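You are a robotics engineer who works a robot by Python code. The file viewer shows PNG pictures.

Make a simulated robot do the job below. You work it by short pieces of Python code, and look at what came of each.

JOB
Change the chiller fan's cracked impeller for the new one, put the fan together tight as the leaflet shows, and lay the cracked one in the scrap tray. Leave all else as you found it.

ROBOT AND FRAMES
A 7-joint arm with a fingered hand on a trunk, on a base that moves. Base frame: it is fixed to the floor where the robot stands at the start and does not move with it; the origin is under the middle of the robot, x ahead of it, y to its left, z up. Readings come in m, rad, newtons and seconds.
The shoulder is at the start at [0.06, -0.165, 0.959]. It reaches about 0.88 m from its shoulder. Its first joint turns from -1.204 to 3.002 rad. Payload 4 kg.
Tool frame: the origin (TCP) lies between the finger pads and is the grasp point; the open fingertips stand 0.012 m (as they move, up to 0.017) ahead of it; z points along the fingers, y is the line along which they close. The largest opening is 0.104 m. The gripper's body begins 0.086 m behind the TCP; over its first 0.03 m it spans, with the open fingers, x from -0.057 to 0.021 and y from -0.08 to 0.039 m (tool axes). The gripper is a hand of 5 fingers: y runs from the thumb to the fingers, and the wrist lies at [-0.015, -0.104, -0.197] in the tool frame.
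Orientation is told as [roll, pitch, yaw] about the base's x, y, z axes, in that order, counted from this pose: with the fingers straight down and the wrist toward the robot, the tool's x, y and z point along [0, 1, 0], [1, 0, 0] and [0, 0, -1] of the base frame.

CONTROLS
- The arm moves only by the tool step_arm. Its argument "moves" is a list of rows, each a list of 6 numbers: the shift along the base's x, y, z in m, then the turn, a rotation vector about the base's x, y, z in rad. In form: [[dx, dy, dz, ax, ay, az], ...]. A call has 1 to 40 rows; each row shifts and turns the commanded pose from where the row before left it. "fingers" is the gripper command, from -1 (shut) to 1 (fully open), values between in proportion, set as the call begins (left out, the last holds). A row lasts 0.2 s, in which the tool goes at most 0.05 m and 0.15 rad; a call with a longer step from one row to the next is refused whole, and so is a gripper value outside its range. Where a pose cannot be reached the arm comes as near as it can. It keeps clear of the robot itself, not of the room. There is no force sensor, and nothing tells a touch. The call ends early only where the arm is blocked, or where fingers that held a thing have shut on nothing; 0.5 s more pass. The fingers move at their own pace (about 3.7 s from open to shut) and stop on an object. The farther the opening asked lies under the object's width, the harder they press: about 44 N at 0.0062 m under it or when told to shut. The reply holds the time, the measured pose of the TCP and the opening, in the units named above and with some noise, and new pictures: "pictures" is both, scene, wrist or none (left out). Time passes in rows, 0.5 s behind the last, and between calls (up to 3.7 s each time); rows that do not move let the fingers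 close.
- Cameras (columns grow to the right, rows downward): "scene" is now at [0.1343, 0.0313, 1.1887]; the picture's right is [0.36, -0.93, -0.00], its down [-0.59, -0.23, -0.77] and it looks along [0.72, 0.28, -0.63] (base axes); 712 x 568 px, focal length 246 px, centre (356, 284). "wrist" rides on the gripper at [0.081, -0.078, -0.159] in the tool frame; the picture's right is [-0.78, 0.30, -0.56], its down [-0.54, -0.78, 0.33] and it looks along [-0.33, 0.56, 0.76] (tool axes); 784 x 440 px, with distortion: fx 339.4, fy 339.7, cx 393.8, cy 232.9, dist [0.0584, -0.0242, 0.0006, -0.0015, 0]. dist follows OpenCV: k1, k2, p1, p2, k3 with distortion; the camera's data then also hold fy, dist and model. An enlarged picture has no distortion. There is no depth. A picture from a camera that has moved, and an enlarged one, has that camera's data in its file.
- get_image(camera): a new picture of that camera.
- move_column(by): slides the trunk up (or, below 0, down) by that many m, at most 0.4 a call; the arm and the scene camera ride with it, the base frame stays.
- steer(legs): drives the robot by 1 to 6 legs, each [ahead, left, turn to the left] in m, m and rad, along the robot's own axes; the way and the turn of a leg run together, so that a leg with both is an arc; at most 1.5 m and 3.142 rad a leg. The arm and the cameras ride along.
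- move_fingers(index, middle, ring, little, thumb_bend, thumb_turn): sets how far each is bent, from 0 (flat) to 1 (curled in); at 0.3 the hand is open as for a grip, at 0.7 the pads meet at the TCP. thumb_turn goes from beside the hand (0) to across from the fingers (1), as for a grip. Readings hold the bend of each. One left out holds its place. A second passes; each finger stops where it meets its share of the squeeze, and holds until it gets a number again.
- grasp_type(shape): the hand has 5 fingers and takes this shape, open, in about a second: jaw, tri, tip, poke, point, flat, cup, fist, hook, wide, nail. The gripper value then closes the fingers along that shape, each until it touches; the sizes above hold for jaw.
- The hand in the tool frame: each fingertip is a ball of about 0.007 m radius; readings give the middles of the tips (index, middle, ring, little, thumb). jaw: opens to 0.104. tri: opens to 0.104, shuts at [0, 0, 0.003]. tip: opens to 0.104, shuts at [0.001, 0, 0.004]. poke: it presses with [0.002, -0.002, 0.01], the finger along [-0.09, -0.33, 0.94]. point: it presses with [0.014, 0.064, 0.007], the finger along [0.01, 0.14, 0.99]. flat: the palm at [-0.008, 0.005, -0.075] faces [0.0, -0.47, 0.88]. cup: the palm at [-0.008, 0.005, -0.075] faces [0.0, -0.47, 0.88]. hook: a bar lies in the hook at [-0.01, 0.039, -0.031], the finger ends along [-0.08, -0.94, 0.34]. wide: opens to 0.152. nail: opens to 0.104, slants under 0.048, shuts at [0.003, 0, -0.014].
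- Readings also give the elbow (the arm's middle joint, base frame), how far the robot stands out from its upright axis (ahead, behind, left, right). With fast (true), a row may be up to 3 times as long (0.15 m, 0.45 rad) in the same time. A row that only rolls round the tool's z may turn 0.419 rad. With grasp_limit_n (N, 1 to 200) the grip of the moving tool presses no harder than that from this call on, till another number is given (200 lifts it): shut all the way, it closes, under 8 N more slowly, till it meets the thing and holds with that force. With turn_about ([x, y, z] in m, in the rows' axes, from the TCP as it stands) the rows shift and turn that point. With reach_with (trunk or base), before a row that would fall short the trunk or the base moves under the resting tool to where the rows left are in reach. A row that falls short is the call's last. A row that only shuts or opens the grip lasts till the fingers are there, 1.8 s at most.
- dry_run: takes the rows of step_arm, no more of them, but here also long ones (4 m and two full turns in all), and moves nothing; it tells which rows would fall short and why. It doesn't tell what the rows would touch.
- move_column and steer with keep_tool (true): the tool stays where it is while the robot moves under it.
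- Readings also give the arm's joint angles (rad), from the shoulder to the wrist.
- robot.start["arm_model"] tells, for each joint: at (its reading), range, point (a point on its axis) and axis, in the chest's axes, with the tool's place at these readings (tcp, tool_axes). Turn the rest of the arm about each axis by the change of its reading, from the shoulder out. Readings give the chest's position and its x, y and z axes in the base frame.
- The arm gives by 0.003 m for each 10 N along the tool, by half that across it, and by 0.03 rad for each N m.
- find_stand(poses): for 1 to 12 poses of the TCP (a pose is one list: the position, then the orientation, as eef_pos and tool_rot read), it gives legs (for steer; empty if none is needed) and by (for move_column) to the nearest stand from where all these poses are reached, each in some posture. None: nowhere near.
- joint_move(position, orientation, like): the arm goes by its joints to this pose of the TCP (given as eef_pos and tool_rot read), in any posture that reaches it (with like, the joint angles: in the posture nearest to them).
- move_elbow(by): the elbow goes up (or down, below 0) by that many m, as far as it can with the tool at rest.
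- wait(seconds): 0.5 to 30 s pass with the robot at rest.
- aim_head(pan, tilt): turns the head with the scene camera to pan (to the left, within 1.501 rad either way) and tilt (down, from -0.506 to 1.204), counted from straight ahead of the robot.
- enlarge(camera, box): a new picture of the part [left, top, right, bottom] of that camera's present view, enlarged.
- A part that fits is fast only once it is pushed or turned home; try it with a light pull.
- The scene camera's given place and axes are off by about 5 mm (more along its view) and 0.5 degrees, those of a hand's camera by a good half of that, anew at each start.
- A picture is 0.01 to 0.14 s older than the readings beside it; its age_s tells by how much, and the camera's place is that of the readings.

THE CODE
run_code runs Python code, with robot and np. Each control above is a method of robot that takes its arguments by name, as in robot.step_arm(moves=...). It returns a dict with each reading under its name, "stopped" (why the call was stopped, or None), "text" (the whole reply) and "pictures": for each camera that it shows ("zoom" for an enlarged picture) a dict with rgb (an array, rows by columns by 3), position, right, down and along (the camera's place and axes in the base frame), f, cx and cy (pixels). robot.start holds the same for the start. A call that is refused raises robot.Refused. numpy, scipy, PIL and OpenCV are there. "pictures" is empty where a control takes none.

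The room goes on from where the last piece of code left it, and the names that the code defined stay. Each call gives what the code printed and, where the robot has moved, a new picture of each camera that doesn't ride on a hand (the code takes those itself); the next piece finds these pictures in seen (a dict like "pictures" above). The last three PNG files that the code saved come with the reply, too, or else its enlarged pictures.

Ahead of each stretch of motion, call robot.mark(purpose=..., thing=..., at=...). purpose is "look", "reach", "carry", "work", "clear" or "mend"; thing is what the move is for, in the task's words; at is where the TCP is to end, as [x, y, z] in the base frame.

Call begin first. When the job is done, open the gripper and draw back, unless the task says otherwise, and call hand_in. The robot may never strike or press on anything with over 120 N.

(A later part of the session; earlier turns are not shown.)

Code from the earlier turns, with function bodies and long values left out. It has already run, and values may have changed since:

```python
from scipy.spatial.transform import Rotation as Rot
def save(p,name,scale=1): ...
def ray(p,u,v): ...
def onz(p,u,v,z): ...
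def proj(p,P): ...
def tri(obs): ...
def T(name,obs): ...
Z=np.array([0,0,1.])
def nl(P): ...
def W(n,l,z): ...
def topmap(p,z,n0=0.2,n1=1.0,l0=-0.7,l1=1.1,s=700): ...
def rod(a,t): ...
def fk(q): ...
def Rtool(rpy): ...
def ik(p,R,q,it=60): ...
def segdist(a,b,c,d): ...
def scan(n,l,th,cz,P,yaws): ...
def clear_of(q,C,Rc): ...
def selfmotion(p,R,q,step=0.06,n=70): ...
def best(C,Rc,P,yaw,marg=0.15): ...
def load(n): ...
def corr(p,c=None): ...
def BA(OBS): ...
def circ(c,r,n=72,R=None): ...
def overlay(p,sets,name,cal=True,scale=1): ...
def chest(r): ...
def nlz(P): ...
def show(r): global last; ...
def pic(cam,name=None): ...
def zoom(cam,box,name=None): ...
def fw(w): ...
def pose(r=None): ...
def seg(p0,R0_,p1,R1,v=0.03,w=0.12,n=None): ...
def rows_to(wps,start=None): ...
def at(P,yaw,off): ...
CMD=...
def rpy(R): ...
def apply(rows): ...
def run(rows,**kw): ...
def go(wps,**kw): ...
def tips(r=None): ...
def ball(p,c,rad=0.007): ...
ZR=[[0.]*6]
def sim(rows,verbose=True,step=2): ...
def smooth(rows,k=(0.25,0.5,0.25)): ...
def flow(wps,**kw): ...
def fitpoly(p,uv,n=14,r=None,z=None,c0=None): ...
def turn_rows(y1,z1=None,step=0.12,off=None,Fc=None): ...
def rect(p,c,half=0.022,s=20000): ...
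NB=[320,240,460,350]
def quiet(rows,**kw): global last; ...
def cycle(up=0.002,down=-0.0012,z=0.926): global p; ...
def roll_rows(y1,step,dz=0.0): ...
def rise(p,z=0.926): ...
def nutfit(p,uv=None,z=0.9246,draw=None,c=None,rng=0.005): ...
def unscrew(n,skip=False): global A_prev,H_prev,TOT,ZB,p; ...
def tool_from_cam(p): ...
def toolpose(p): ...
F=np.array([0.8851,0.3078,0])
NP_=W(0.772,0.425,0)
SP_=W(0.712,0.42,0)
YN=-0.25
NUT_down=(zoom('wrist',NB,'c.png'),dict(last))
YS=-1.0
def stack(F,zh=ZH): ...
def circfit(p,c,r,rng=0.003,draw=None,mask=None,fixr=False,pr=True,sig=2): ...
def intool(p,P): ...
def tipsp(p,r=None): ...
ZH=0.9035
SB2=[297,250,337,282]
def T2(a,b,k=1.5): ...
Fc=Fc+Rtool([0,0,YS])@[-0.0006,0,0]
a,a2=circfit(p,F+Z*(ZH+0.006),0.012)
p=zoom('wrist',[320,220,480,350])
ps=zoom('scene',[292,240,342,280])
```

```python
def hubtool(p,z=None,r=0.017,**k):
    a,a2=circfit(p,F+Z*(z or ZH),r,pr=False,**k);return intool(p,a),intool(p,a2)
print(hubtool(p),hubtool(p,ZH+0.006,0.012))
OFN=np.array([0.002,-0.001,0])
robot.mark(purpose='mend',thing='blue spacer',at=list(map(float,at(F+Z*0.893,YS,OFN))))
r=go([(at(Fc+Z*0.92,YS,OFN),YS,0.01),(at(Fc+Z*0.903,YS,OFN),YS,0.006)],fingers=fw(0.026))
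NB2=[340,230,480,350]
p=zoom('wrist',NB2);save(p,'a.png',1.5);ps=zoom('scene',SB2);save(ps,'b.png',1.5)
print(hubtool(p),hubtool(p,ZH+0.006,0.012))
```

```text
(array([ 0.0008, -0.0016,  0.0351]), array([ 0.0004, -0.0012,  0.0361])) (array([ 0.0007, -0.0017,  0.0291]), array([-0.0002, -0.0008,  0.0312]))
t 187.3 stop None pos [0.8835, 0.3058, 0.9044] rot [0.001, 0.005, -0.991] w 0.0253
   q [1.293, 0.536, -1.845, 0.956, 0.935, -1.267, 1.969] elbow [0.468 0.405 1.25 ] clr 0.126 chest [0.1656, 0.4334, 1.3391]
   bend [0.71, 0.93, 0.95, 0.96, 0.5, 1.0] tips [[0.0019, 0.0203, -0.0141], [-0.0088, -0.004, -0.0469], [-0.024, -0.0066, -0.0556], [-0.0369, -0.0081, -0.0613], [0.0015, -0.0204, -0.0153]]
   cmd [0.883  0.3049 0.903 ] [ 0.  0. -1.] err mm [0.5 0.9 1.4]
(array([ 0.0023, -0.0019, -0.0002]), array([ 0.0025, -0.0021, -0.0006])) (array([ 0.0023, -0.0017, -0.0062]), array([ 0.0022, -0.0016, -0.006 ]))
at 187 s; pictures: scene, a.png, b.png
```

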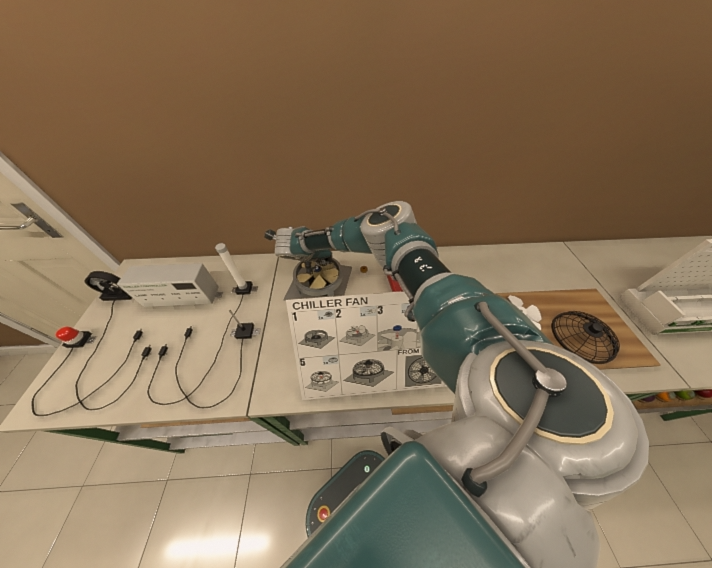

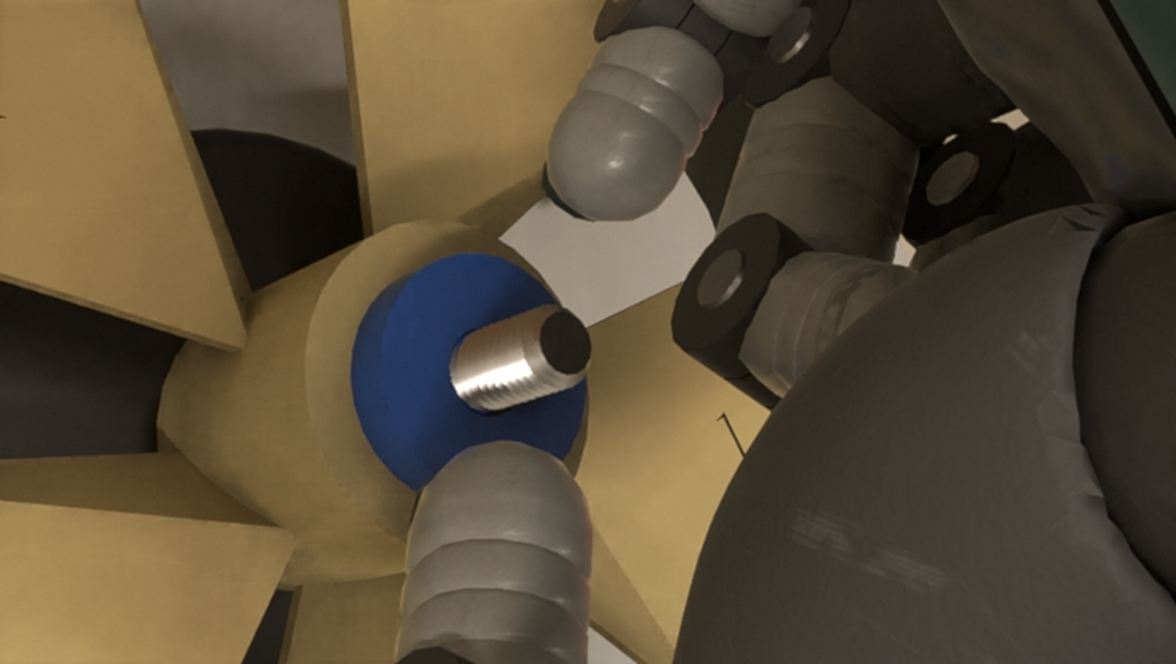

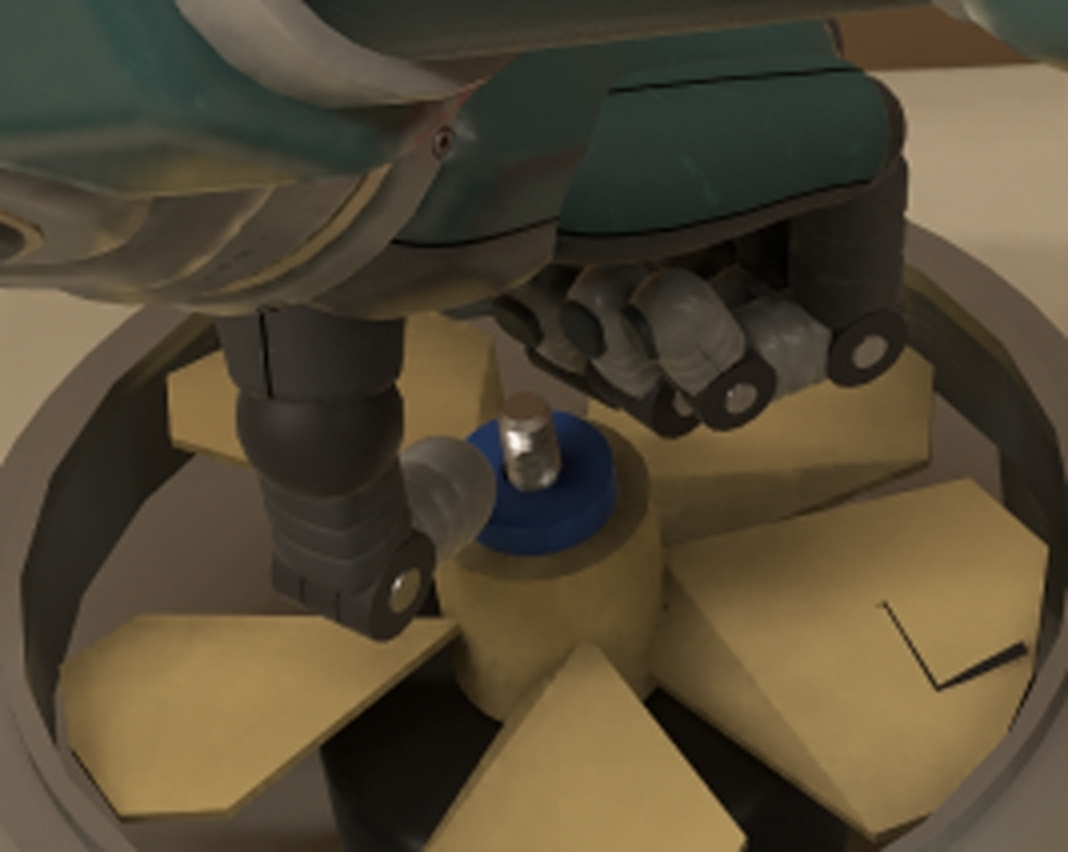

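```python
P1=CMD[0]+CMD[1]@[0.0005,-0.0016,0]
r=go([(P1-Z*0.002,YS,0.003),(P1*[1,1,0]+Z*0.891,YS,0.003)])
p=zoom('wrist',NB2);save(p,'a.png',1.5);ps=zoom('scene',SB2);save(ps,'b.png',1.5)
print(hubtool(p),hubtool(p,ZH+0.006,0.012),toolpose(p)[0])
```

```text
t 188.7 stop None pos [0.8836, 0.3083, 0.8919] rot [0.003, 0.006, -0.991] w 0.0253
   q [1.271, 0.517, -1.841, 0.922, 0.929, -1.246, 1.969] elbow [0.467 0.411 1.245] clr 0.118 chest [0.165, 0.4337, 1.3392]
   bend [0.71, 0.93, 0.95, 0.96, 0.5, 1.0] tips [[0.0019, 0.0203, -0.0141], [-0.0088, -0.004, -0.0469], [-0.024, -0.0066, -0.0556], [-0.0369, -0.0081, -0.0613], [0.0015, -0.0204, -0.0153]]
   cmd [0.8825 0.3065 0.891 ] [ 0.  0. -1.] err mm [1.1 1.8 0.9]
(array([ 0.0016, -0.0003, -0.0116]), array([ 0.0014, -0.0001, -0.0112])) (array([ 0.0013, -0.0002, -0.0176]), array([ 0.0017, -0.0005, -0.0183])) [0.884  0.3074 0.8919]
at 189 s; pictures: scene, a.png, b.png
```

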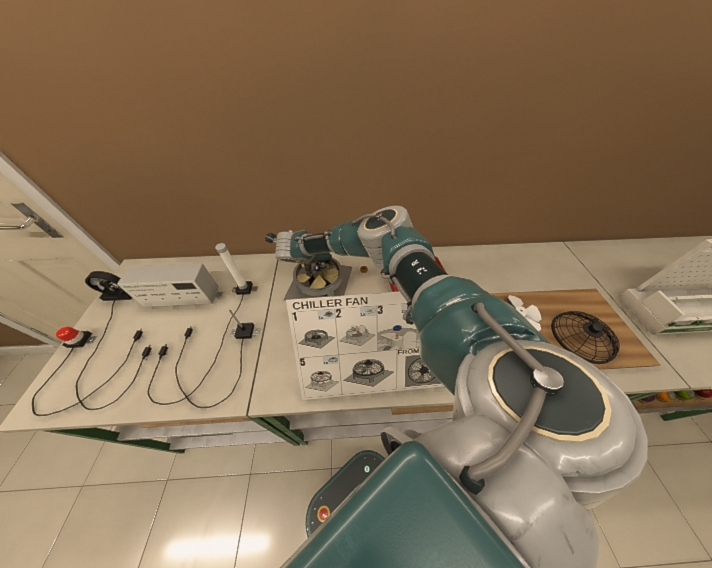

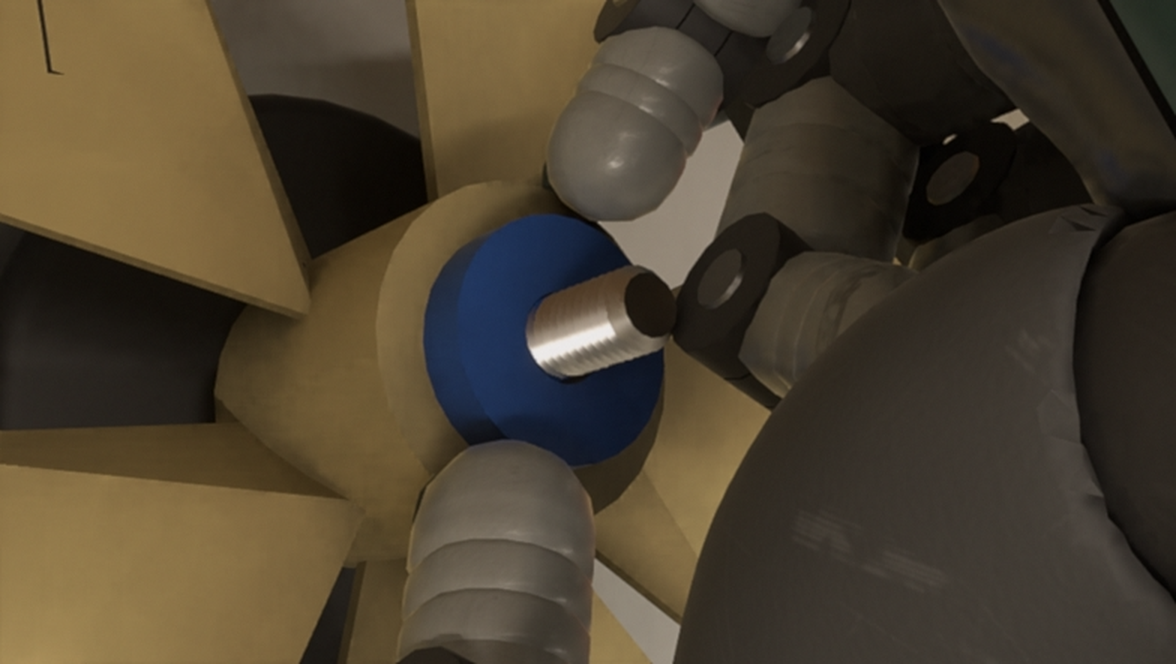

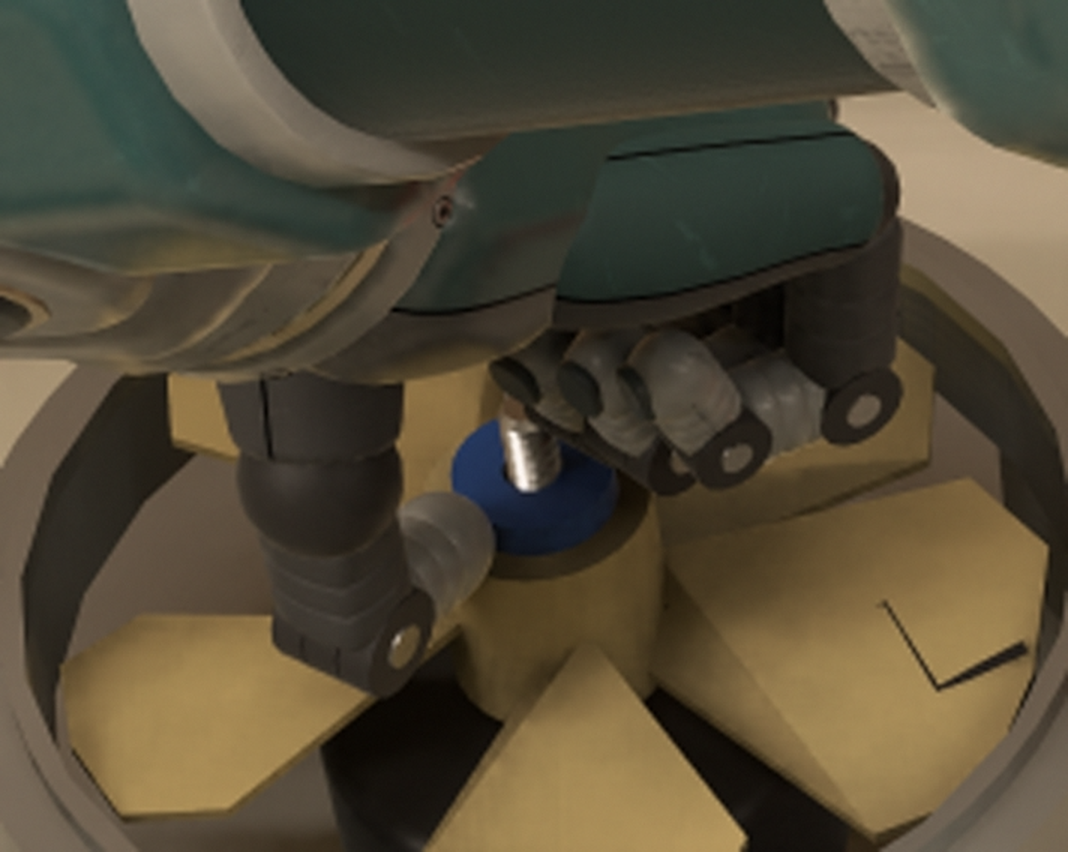

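```python
sp_,e=T2((563,340),(534,470));print(sp_,e,intool(p,sp_))
X,e=T2((510,524),(443,540));print('thumb',X-sp_,e,intool(p,X))
# index centre and nail edge on the pinch plane x=0.0019
def onplane(p,u,v,x):
    tp,tR=toolpose(p);o,d=ray(corr(p),u,v);o=tR.T@(o-tp);d=tR.T@d;return o+d*(x-o[0])/d[0]
for nme,uv in (('index c',(615,155)),('nail mid',(568,210)),('thumb c',(510,524))):print(nme,onplane(p,uv[0]/1.5,uv[1]/1.5,0.0017))
pz=zoom('wrist',[385,245,445,285]);pz2=dict(pz);pz2['rgb']=(255*(pz['rgb']/255.)**0.6).astype(np.uint8);save(pz2,'a.png',1.5)
```

```text
[0.8846 0.308  0.9085] [0.0002716283863266969, 0.00027162838632654817] [ 0.0008 -0.0003 -0.0166]
thumb [-0.0101  0.0169  0.0023] [0.00025276581261402973, 0.00025276581261396885] [ 0.0017 -0.0199 -0.0188]
index c [ 0.0017  0.0208 -0.0171]
nail mid [ 0.0017  0.016  -0.0112]
thumb c [ 0.0017 -0.0197 -0.0191]
at 189 s; pictures: a.png
```

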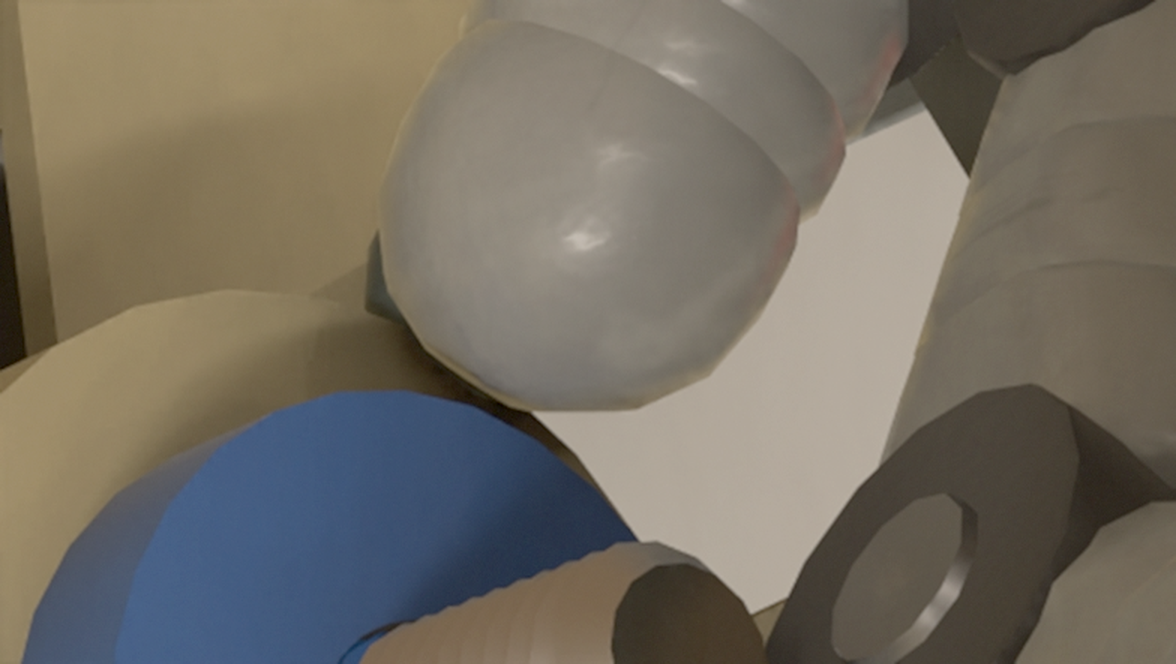

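```python
r=run(ZR,fingers=-1,grasp_limit_n=5)
p=zoom('wrist',NB2);save(p,'a.png',1.5);ps=zoom('scene',SB2);save(ps,'b.png',1.5)
print(hubtool(p),hubtool(p,ZH+0.006,0.012),toolpose(p)[0])
```

```text
t 189.8 stop None pos [0.8831, 0.3059, 0.8921] rot [-0.001, 0.004, -0.994] w 0.0219
   q [1.271, 0.518, -1.841, 0.922, 0.929, -1.248, 1.969] elbow [0.466 0.409 1.243] clr 0.118 chest [0.1655, 0.4332, 1.3391]
   bend [0.72, 0.96, 0.98, 0.99, 0.5, 1.0] tips [[0.0024, 0.0186, -0.0128], [-0.0092, -0.0045, -0.0522], [-0.0252, -0.0073, -0.0601], [-0.0354, -0.0076, -0.0662], [0.0016, -0.0181, -0.0156]]
   cmd [0.8825 0.3065 0.891 ] [ 0.  0. -1.] err mm [ 0.6 -0.6  1.1]
(array([ 0.0025, -0.0019, -0.0128]), array([ 0.0022, -0.0016, -0.0123])) (array([ 0.0024, -0.0007, -0.0188]), array([ 0.002 , -0.0003, -0.0182])) [0.885  0.3054 0.8907]
at 190 s; pictures: scene, a.png, b.png
```

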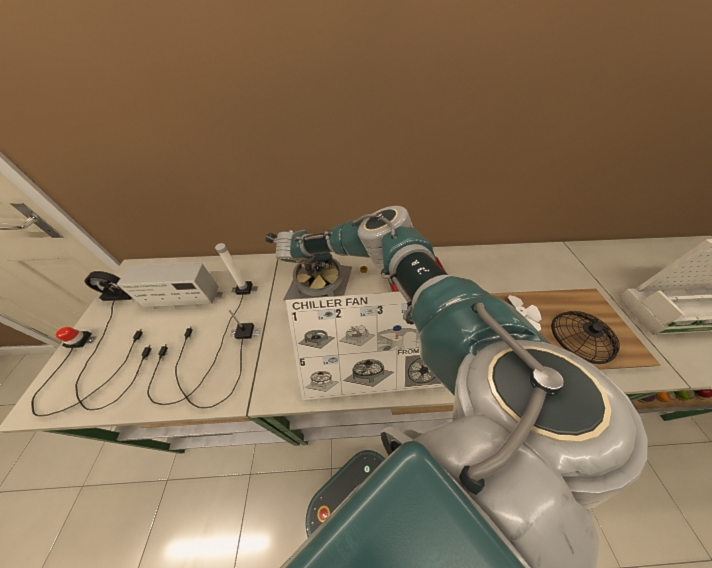

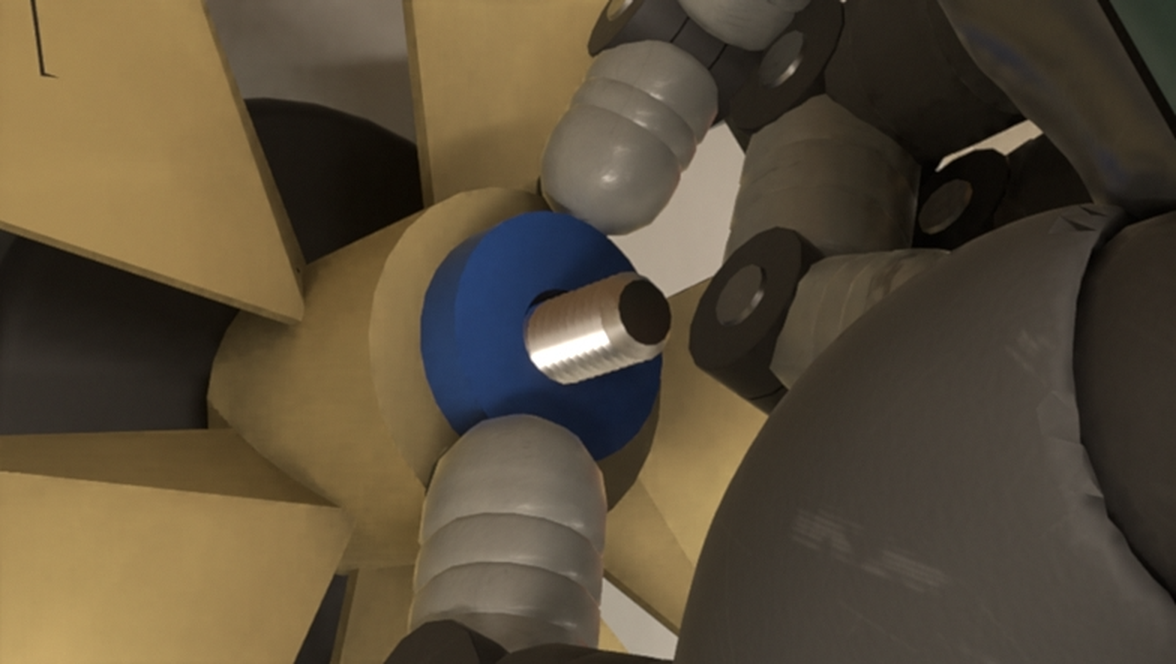

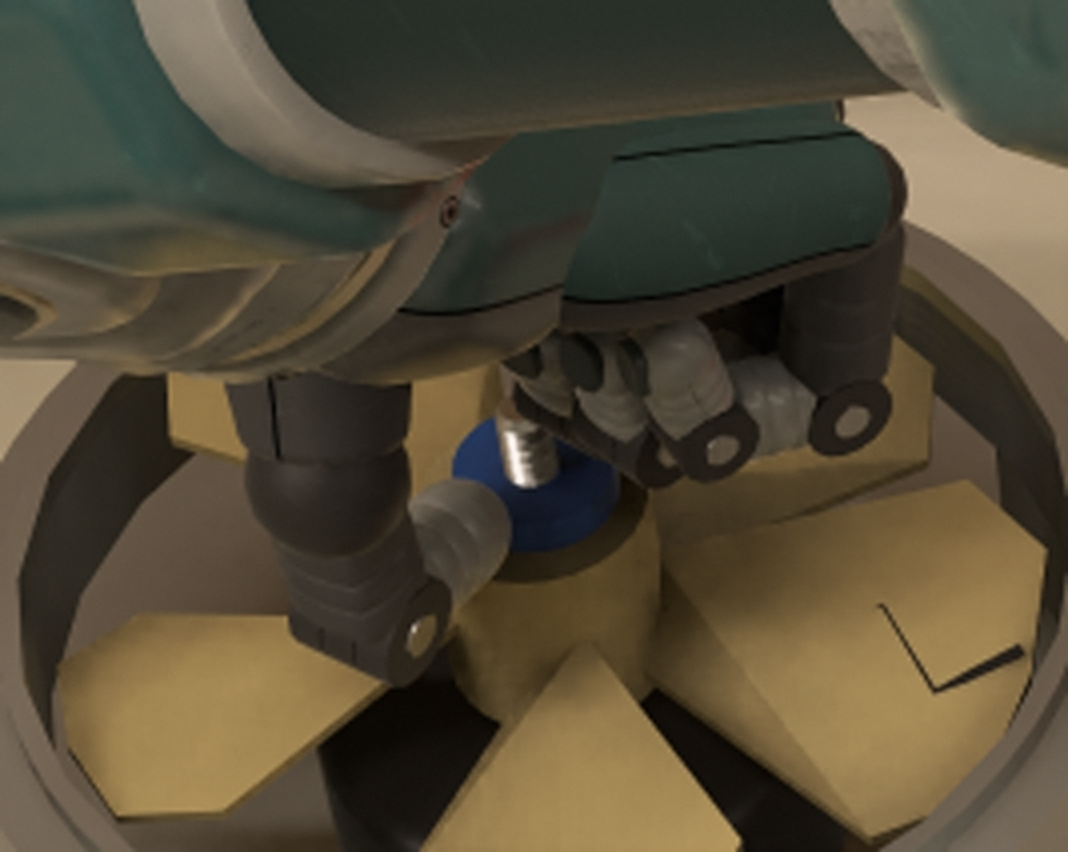

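```python
def Rt(yaw,tx=0.0,ty=0.0):return Rtool([0,0,yaw])@Rot.from_rotvec([tx,ty,0]).as_matrix()
piv=np.array([0.0016,-0.012,-0.0156]);R1=Rt(YS,-0.055)
r=go([(CMD[0]+CMD[1]@piv-R1@piv,R1,0.003,0.02),(CMD[0]+CMD[1]@piv-R1@piv,R1,0.003,0.02,2)])
p=zoom('wrist',NB2);save(p,'a.png',1.5);ps=zoom('scene',SB2);save(ps,'b.png',1.5)
print(hubtool(p),hubtool(p,ZH+0.006,0.012),toolpose(p)[0])
```

```text
t 191.0 stop None pos [0.8838, 0.3062, 0.8935] rot [0.0, -0.05, -0.994] w 0.0216
   q [1.269, 0.503, -1.862, 0.929, 0.885, -1.272, 2.012] elbow [0.464 0.413 1.241] clr 0.113 chest [0.1654, 0.4332, 1.3391]
   bend [0.71, 1.0, 1.0, 1.0, 0.5, 1.0] tips [[0.0024, 0.0186, -0.0128], [-0.0089, -0.0032, -0.0568], [-0.025, -0.0058, -0.064], [-0.0364, -0.0058, -0.0693], [0.0016, -0.0181, -0.0156]]
   cmd [0.883  0.3058 0.8917] [ 0.    -0.055 -1.   ] err mm [0.8 0.4 1.8]
(array([ 0.0012, -0.001 , -0.0106]), array([ 0.0018, -0.0016, -0.0118])) (array([ 0.0009,  0.0007, -0.0165]), array([ 0.0019, -0.0003, -0.0182])) [0.8854 0.3063 0.893 ]
at 191 s; pictures: scene, a.png, b.png
```

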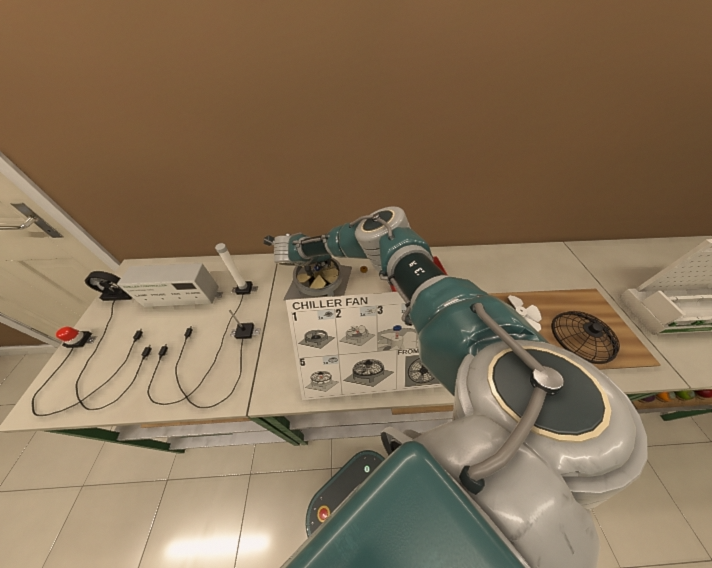

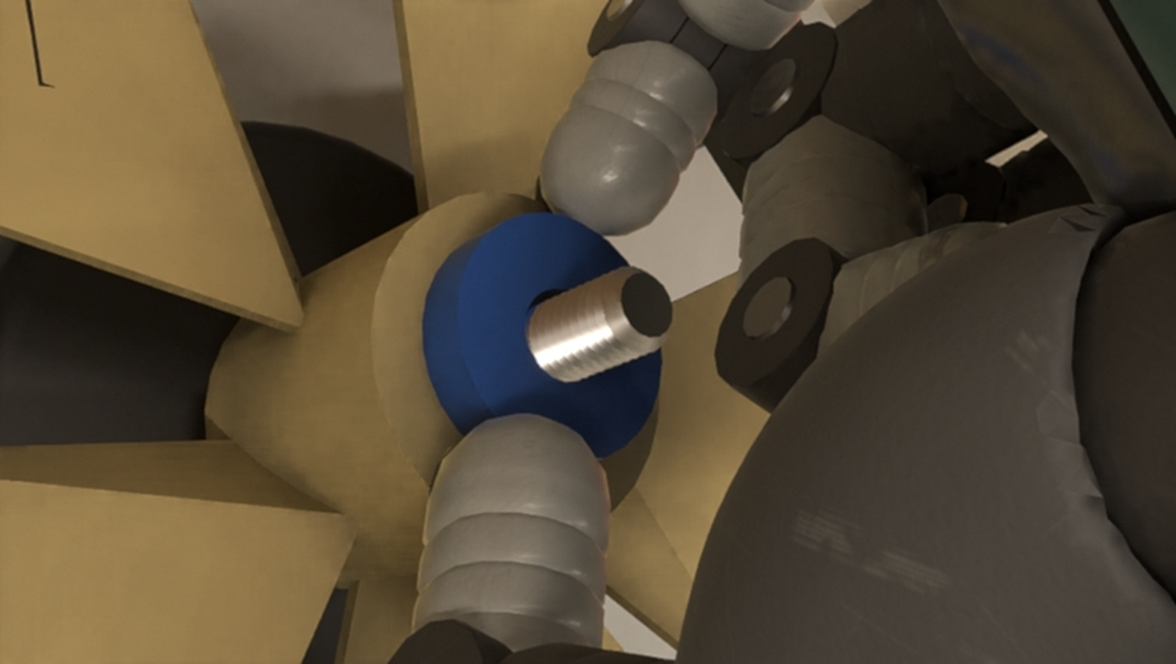

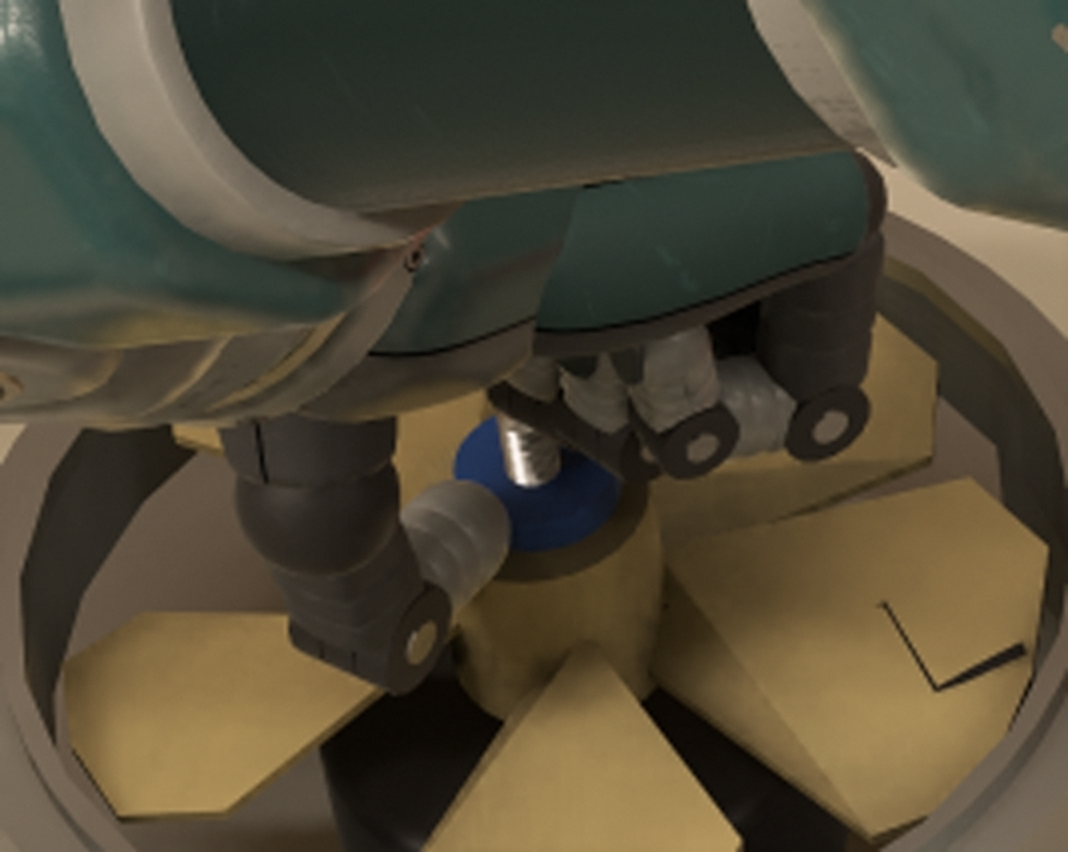

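```python
d=CMD[1]@[0,-0.0008,0]
robot.mark(purpose='carry',thing='blue spacer',at=list(map(float,SP_+Z*0.815)))
r=run([[d[0],d[1],0.002,0,0,0],[0,0,0.005,0,0,0]])
p=zoom('wrist',NB2);save(p,'a.png',1.5);ps=zoom('scene',SB2);save(ps,'b.png',1.5)
print(hubtool(p),hubtool(p,ZH+0.013,0.012),toolpose(p)[0])
```

```text
t 191.9 stop None pos [0.8821, 0.3066, 0.9] rot [0.002, -0.051, -0.995] w 0.0189
   q [1.297, 0.508, -1.899, 0.955, 0.909, -1.276, 2.026] elbow [0.467 0.415 1.251] clr 0.118 chest [0.1659, 0.4324, 1.3386]
   bend [0.72, 1.0, 1.0, 1.0, 0.5, 1.0] tips [[0.0031, 0.0157, -0.0133], [-0.0089, -0.0032, -0.0568], [-0.0252, -0.0044, -0.0644], [-0.0364, -0.0058, -0.0693], [0.0024, -0.0174, -0.0149]]
   cmd [0.8825 0.3064 0.8987] [ 0.    -0.055 -1.   ] err mm [-0.4  0.2  1.3]
(array([ 0.0016,  0.0006, -0.0039]), array([ 0.0021,  0.0002, -0.0048])) (array([ 0.0042, -0.0011, -0.017 ]), array([ 0.0025,  0.0005, -0.014 ])) [0.883  0.3071 0.8995]
at 192 s; pictures: scene, a.png, b.png
```

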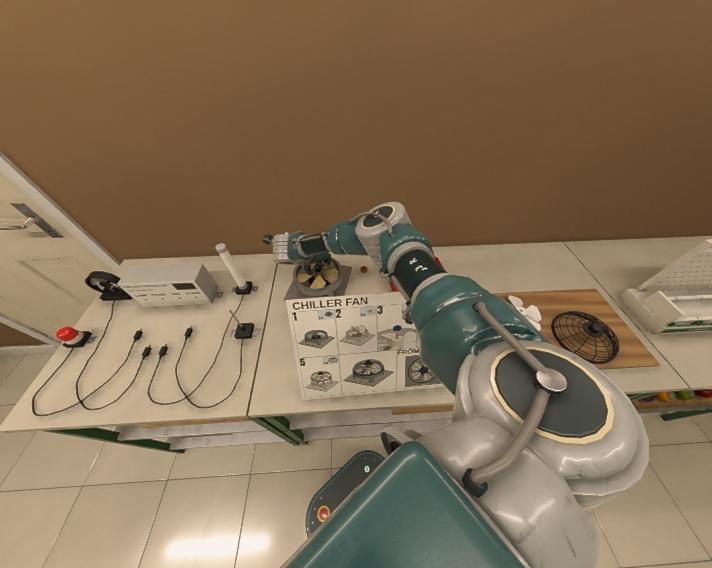

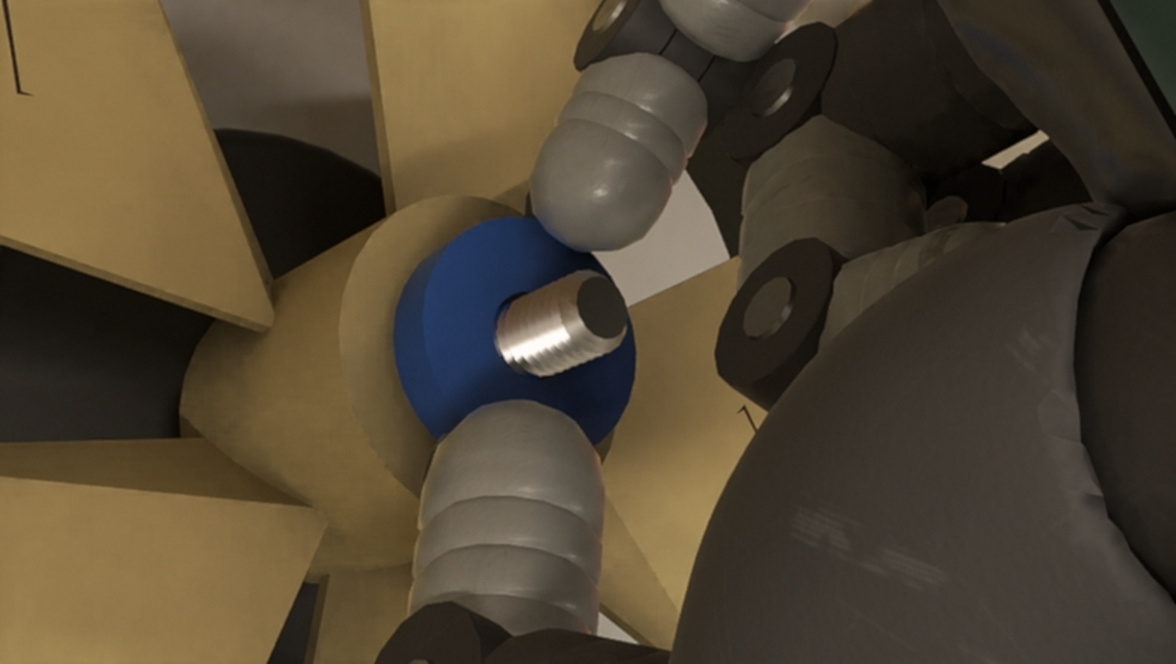

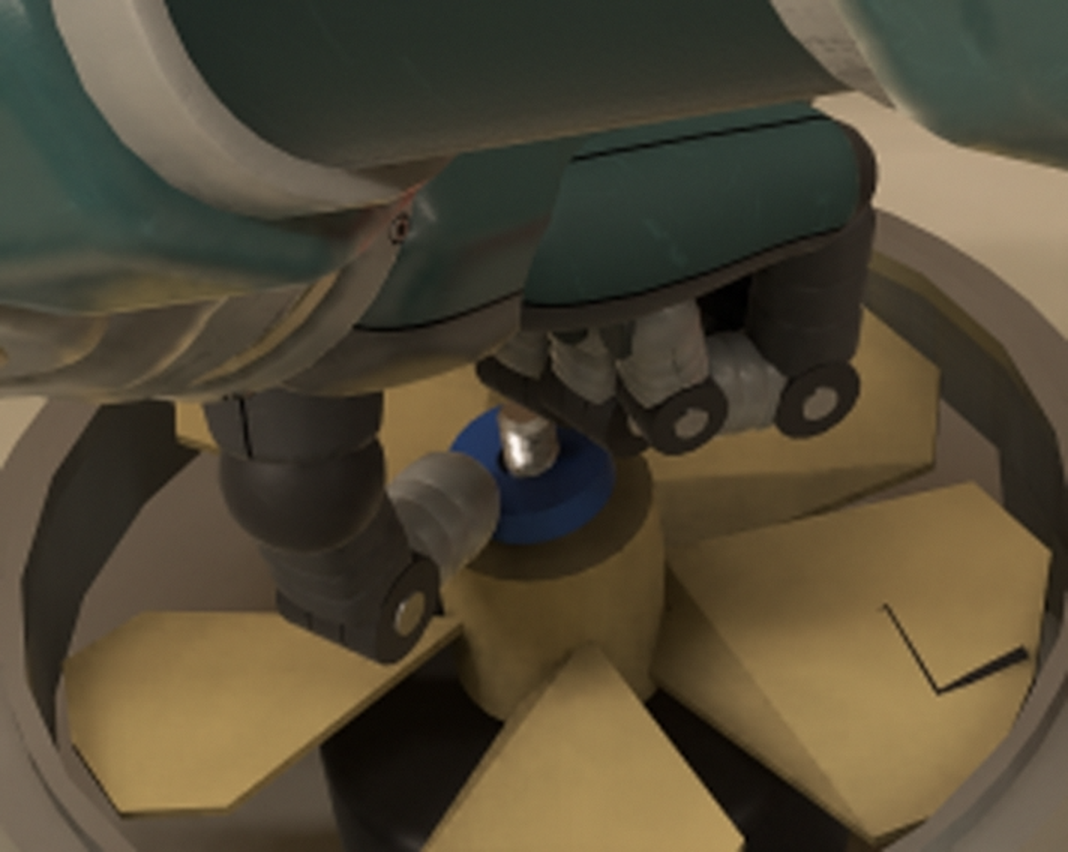

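```python
r=run([[0,0,0.003,0,0,0]]*2)
p=zoom('wrist',NB2);save(p,'a.png',1.5);ps=zoom('scene',SB2);save(ps,'b.png',1.5)
print(hubtool(p),hubtool(p,ZH+0.016,0.012),toolpose(p)[0])
```

```text
t 192.7 stop None pos [0.8838, 0.307, 0.9038] rot [-0.001, -0.05, -0.993] w 0.017
   q [1.306, 0.518, -1.894, 0.97, 0.909, -1.286, 2.025] elbow [0.469 0.412 1.252] clr 0.122 chest [0.1661, 0.4325, 1.3386]
   bend [0.72, 1.0, 1.0, 1.0, 0.5, 1.0] tips [[0.0029, 0.0163, -0.0134], [-0.0089, -0.0032, -0.0568], [-0.0252, -0.0044, -0.0644], [-0.0364, -0.0058, -0.0693], [0.0016, -0.0167, -0.0147]]
   cmd [0.8825 0.3064 0.9047] [ 0.    -0.055 -1.   ] err mm [ 1.3  0.6 -0.9]
(array([ 0.0019, -0.0004,  0.0011]), array([ 0.0022, -0.0007,  0.0005])) (array([ 0.0028, -0.0006, -0.015 ]), array([ 0.0024, -0.0002, -0.0142])) [0.8823 0.3069 0.9046]
at 193 s; pictures: scene, a.png, b.png
```

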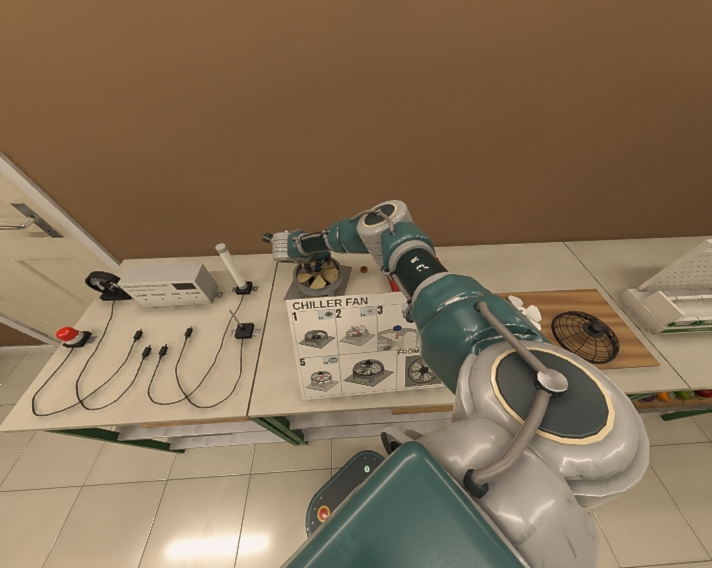

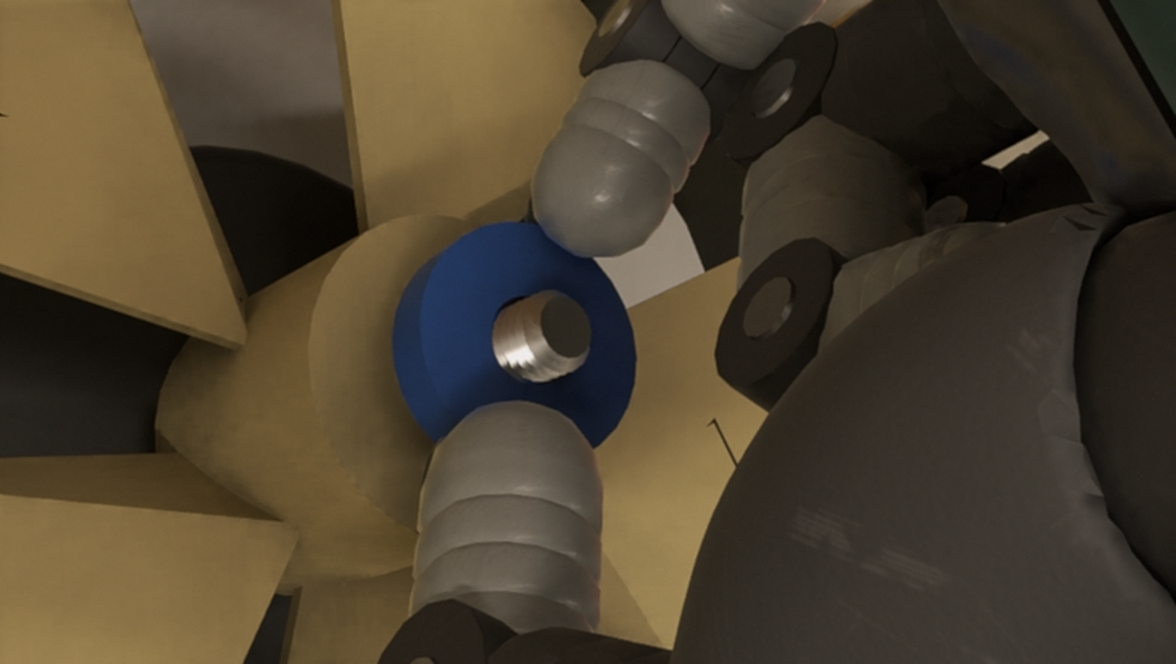

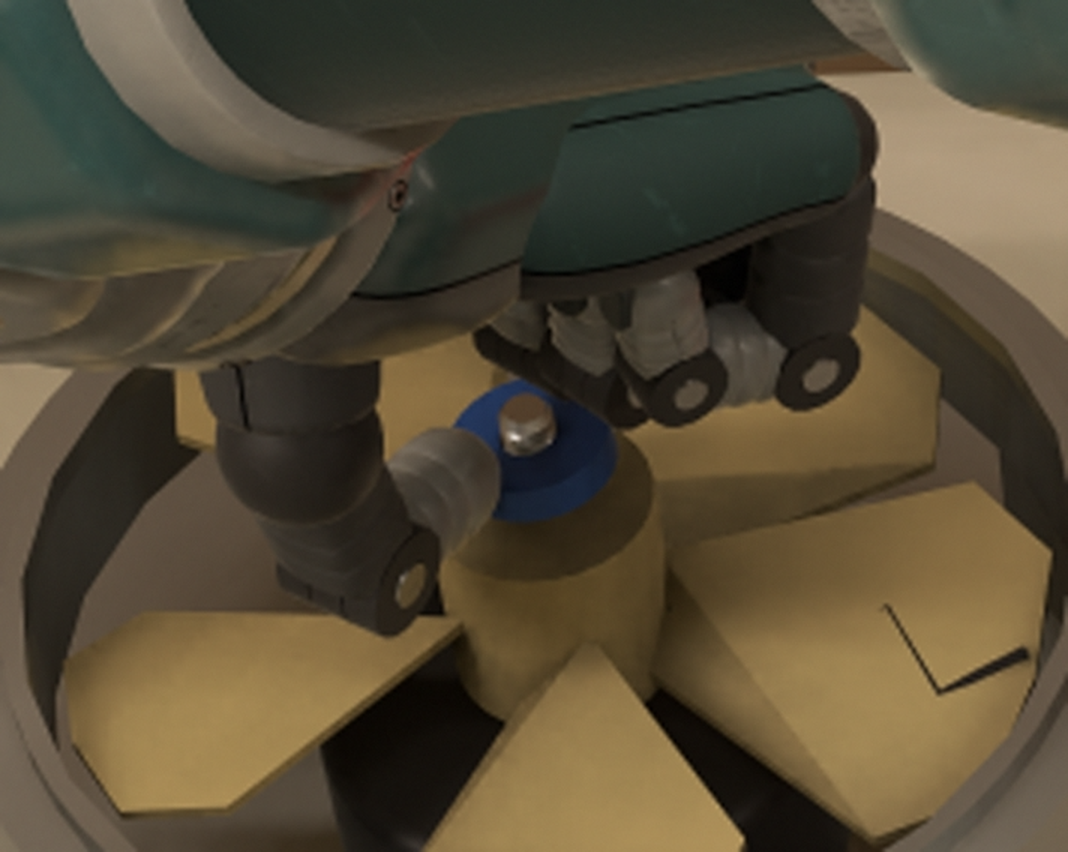

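```python
pn,rn=NUT_down
c,c2,_,_=nutfit(pn,c=NP_+Z*0.8385);print(toolpose(pn)[0],rn['eef_pos'],intool(pn,c2))
NUTP=c*[1,1,0]
SPT=np.array([0.0024,-0.0002,-0.0142])
r=run([[0,0,0.004,0,0,0]]*4+[[0,0,0.007,0,0,0]])
p=zoom('wrist',NB2);save(p,'a.png',1.5);ps=zoom('scene',SB2);save(ps,'b.png',1.5)
print(hubtool(p,ZH+0.039,0.012),toolpose(p)[0])
```

```text
nut at [0.8733 0.1281 0.8385] by size [0.8736 0.1277 0.8378] angle 0.318
[0.8738 0.1285 0.8346] [0.873, 0.1279, 0.8367] [-0.0009  0.     -0.0033]
t 194.2 stop None pos [0.8838, 0.3066, 0.9286] rot [-0.001, -0.052, -0.993] w 0.0169
   q [1.344, 0.55, -1.88, 1.033, 0.909, -1.333, 2.016] elbow [0.474 0.406 1.264] clr 0.137 chest [0.1662, 0.4324, 1.3386]
   bend [0.72, 1.0, 1.0, 1.0, 0.5, 1.0] tips [[0.0029, 0.0163, -0.0134], [-0.0089, -0.0032, -0.0568], [-0.0252, -0.0044, -0.0644], [-0.0364, -0.0058, -0.0693], [0.0016, -0.0167, -0.0147]]
   cmd [0.8825 0.3064 0.9277] [ 0.    -0.055 -1.   ] err mm [1.3 0.2 0.9]
(array([ 0.0022,  0.0002, -0.0138]), array([ 0.002 ,  0.0003, -0.0135])) [0.8841 0.3062 0.9287]
at 194 s; pictures: scene, a.png, b.png
```

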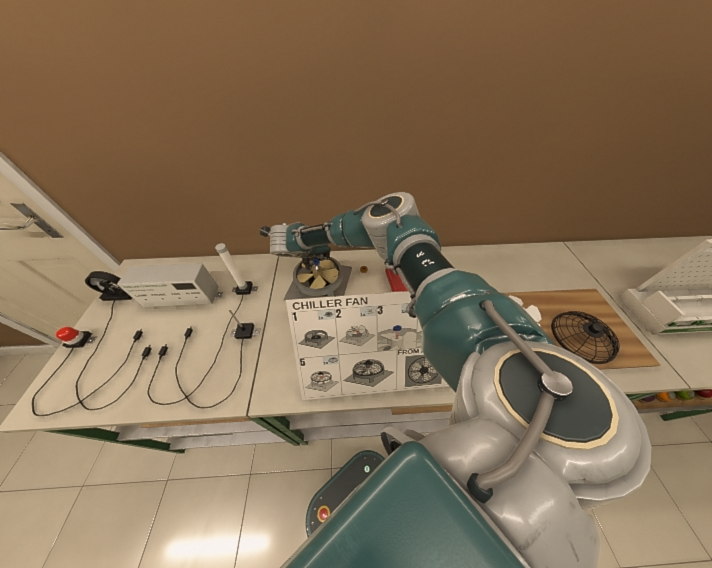

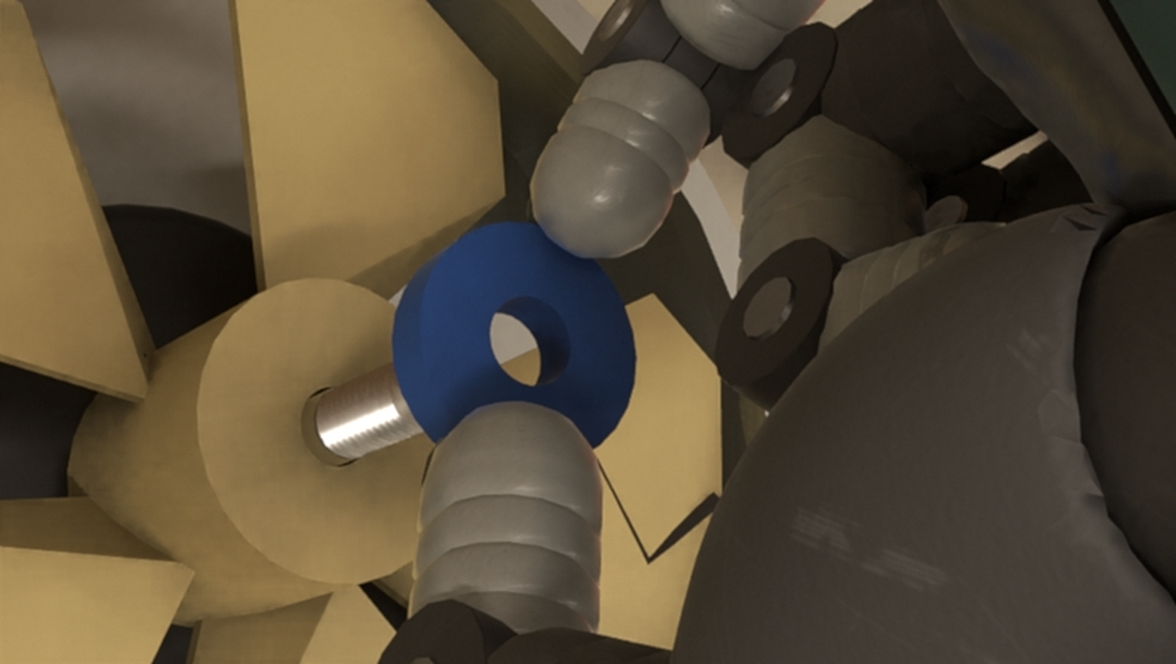

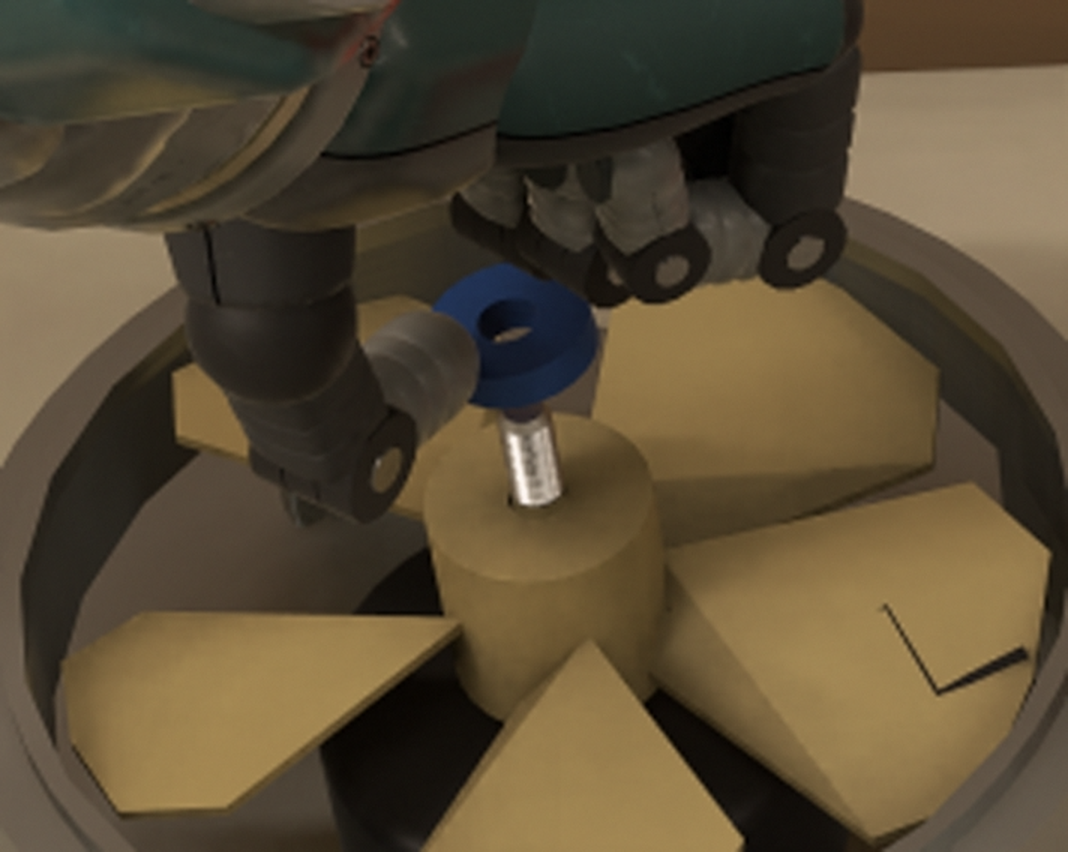

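```python
NUTP=np.array([0.8732,0.1279,0]);TX=-0.055
def atR(P,R,off):return np.array(P)-R@np.array(off,float)
RN=Rt(YN,TX)
wps=[(W(0.73,0.565,0.938),Rt(-0.85,TX),0.02,0.08),(W(0.765,0.45,0.93),Rt(-0.35,TX),0.028,0.12),(atR(NUTP+Z*0.905,RN,SPT),RN,0.022,0.1),(atR(NUTP+Z*0.856,RN,SPT),RN,0.015)]
print(sim(smooth(rows_to(wps,tuple(CMD)))+[[0,0,-0.012,0,0,0]],False))
robot.mark(purpose='carry',thing='blue spacer',at=list(map(float,atR(NUTP+Z*0.844,RN,SPT))))
r=flow(wps)
p=zoom('wrist',NB2);save(p,'a.png',1.5);SB3=[345,252,385,284];ps=zoom('scene',SB3);save(ps,'b.png',1.5)
c,c2,_,_=nutfit(p,c=NUTP+Z*0.838,draw='c.png');a,a2=circfit(p,NUTP+Z*0.857,0.012);print(intool(p,a2),toolpose(p)[0])
```

```text
0.09867174579859479
t 197.8 stop None pos [0.8746, 0.1264, 0.8426] rot [0.001, -0.05, -0.245] w 0.0176
   q [1.173, 0.93, -1.974, 0.991, 0.757, -0.398, 1.424] elbow [0.453 0.267 1.248] clr 0.104 chest [0.1644, 0.4324, 1.3384]
   bend [0.72, 1.0, 1.0, 1.0, 0.5, 1.0] tips [[0.0024, 0.0164, -0.0132], [-0.0089, -0.0032, -0.0568], [-0.0252, -0.0044, -0.0644], [-0.0364, -0.0058, -0.0693], [0.0017, -0.0163, -0.0158]]
   cmd [0.8736 0.1253 0.8418] [ 0.    -0.055 -0.25 ] err mm [1.  1.1 0.8]
nut at [0.8729 0.1278 0.838 ] by size [0.8727 0.128  0.8384] angle 0.319
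circle at [0.8743 0.1285 0.857 ] r 0.01214 by size [0.8736 0.1296 0.8586]
[ 0.0033 -0.0013 -0.0169] [0.875  0.1259 0.8418]
at 198 s; pictures: scene, a.png, b.png, c.png
```

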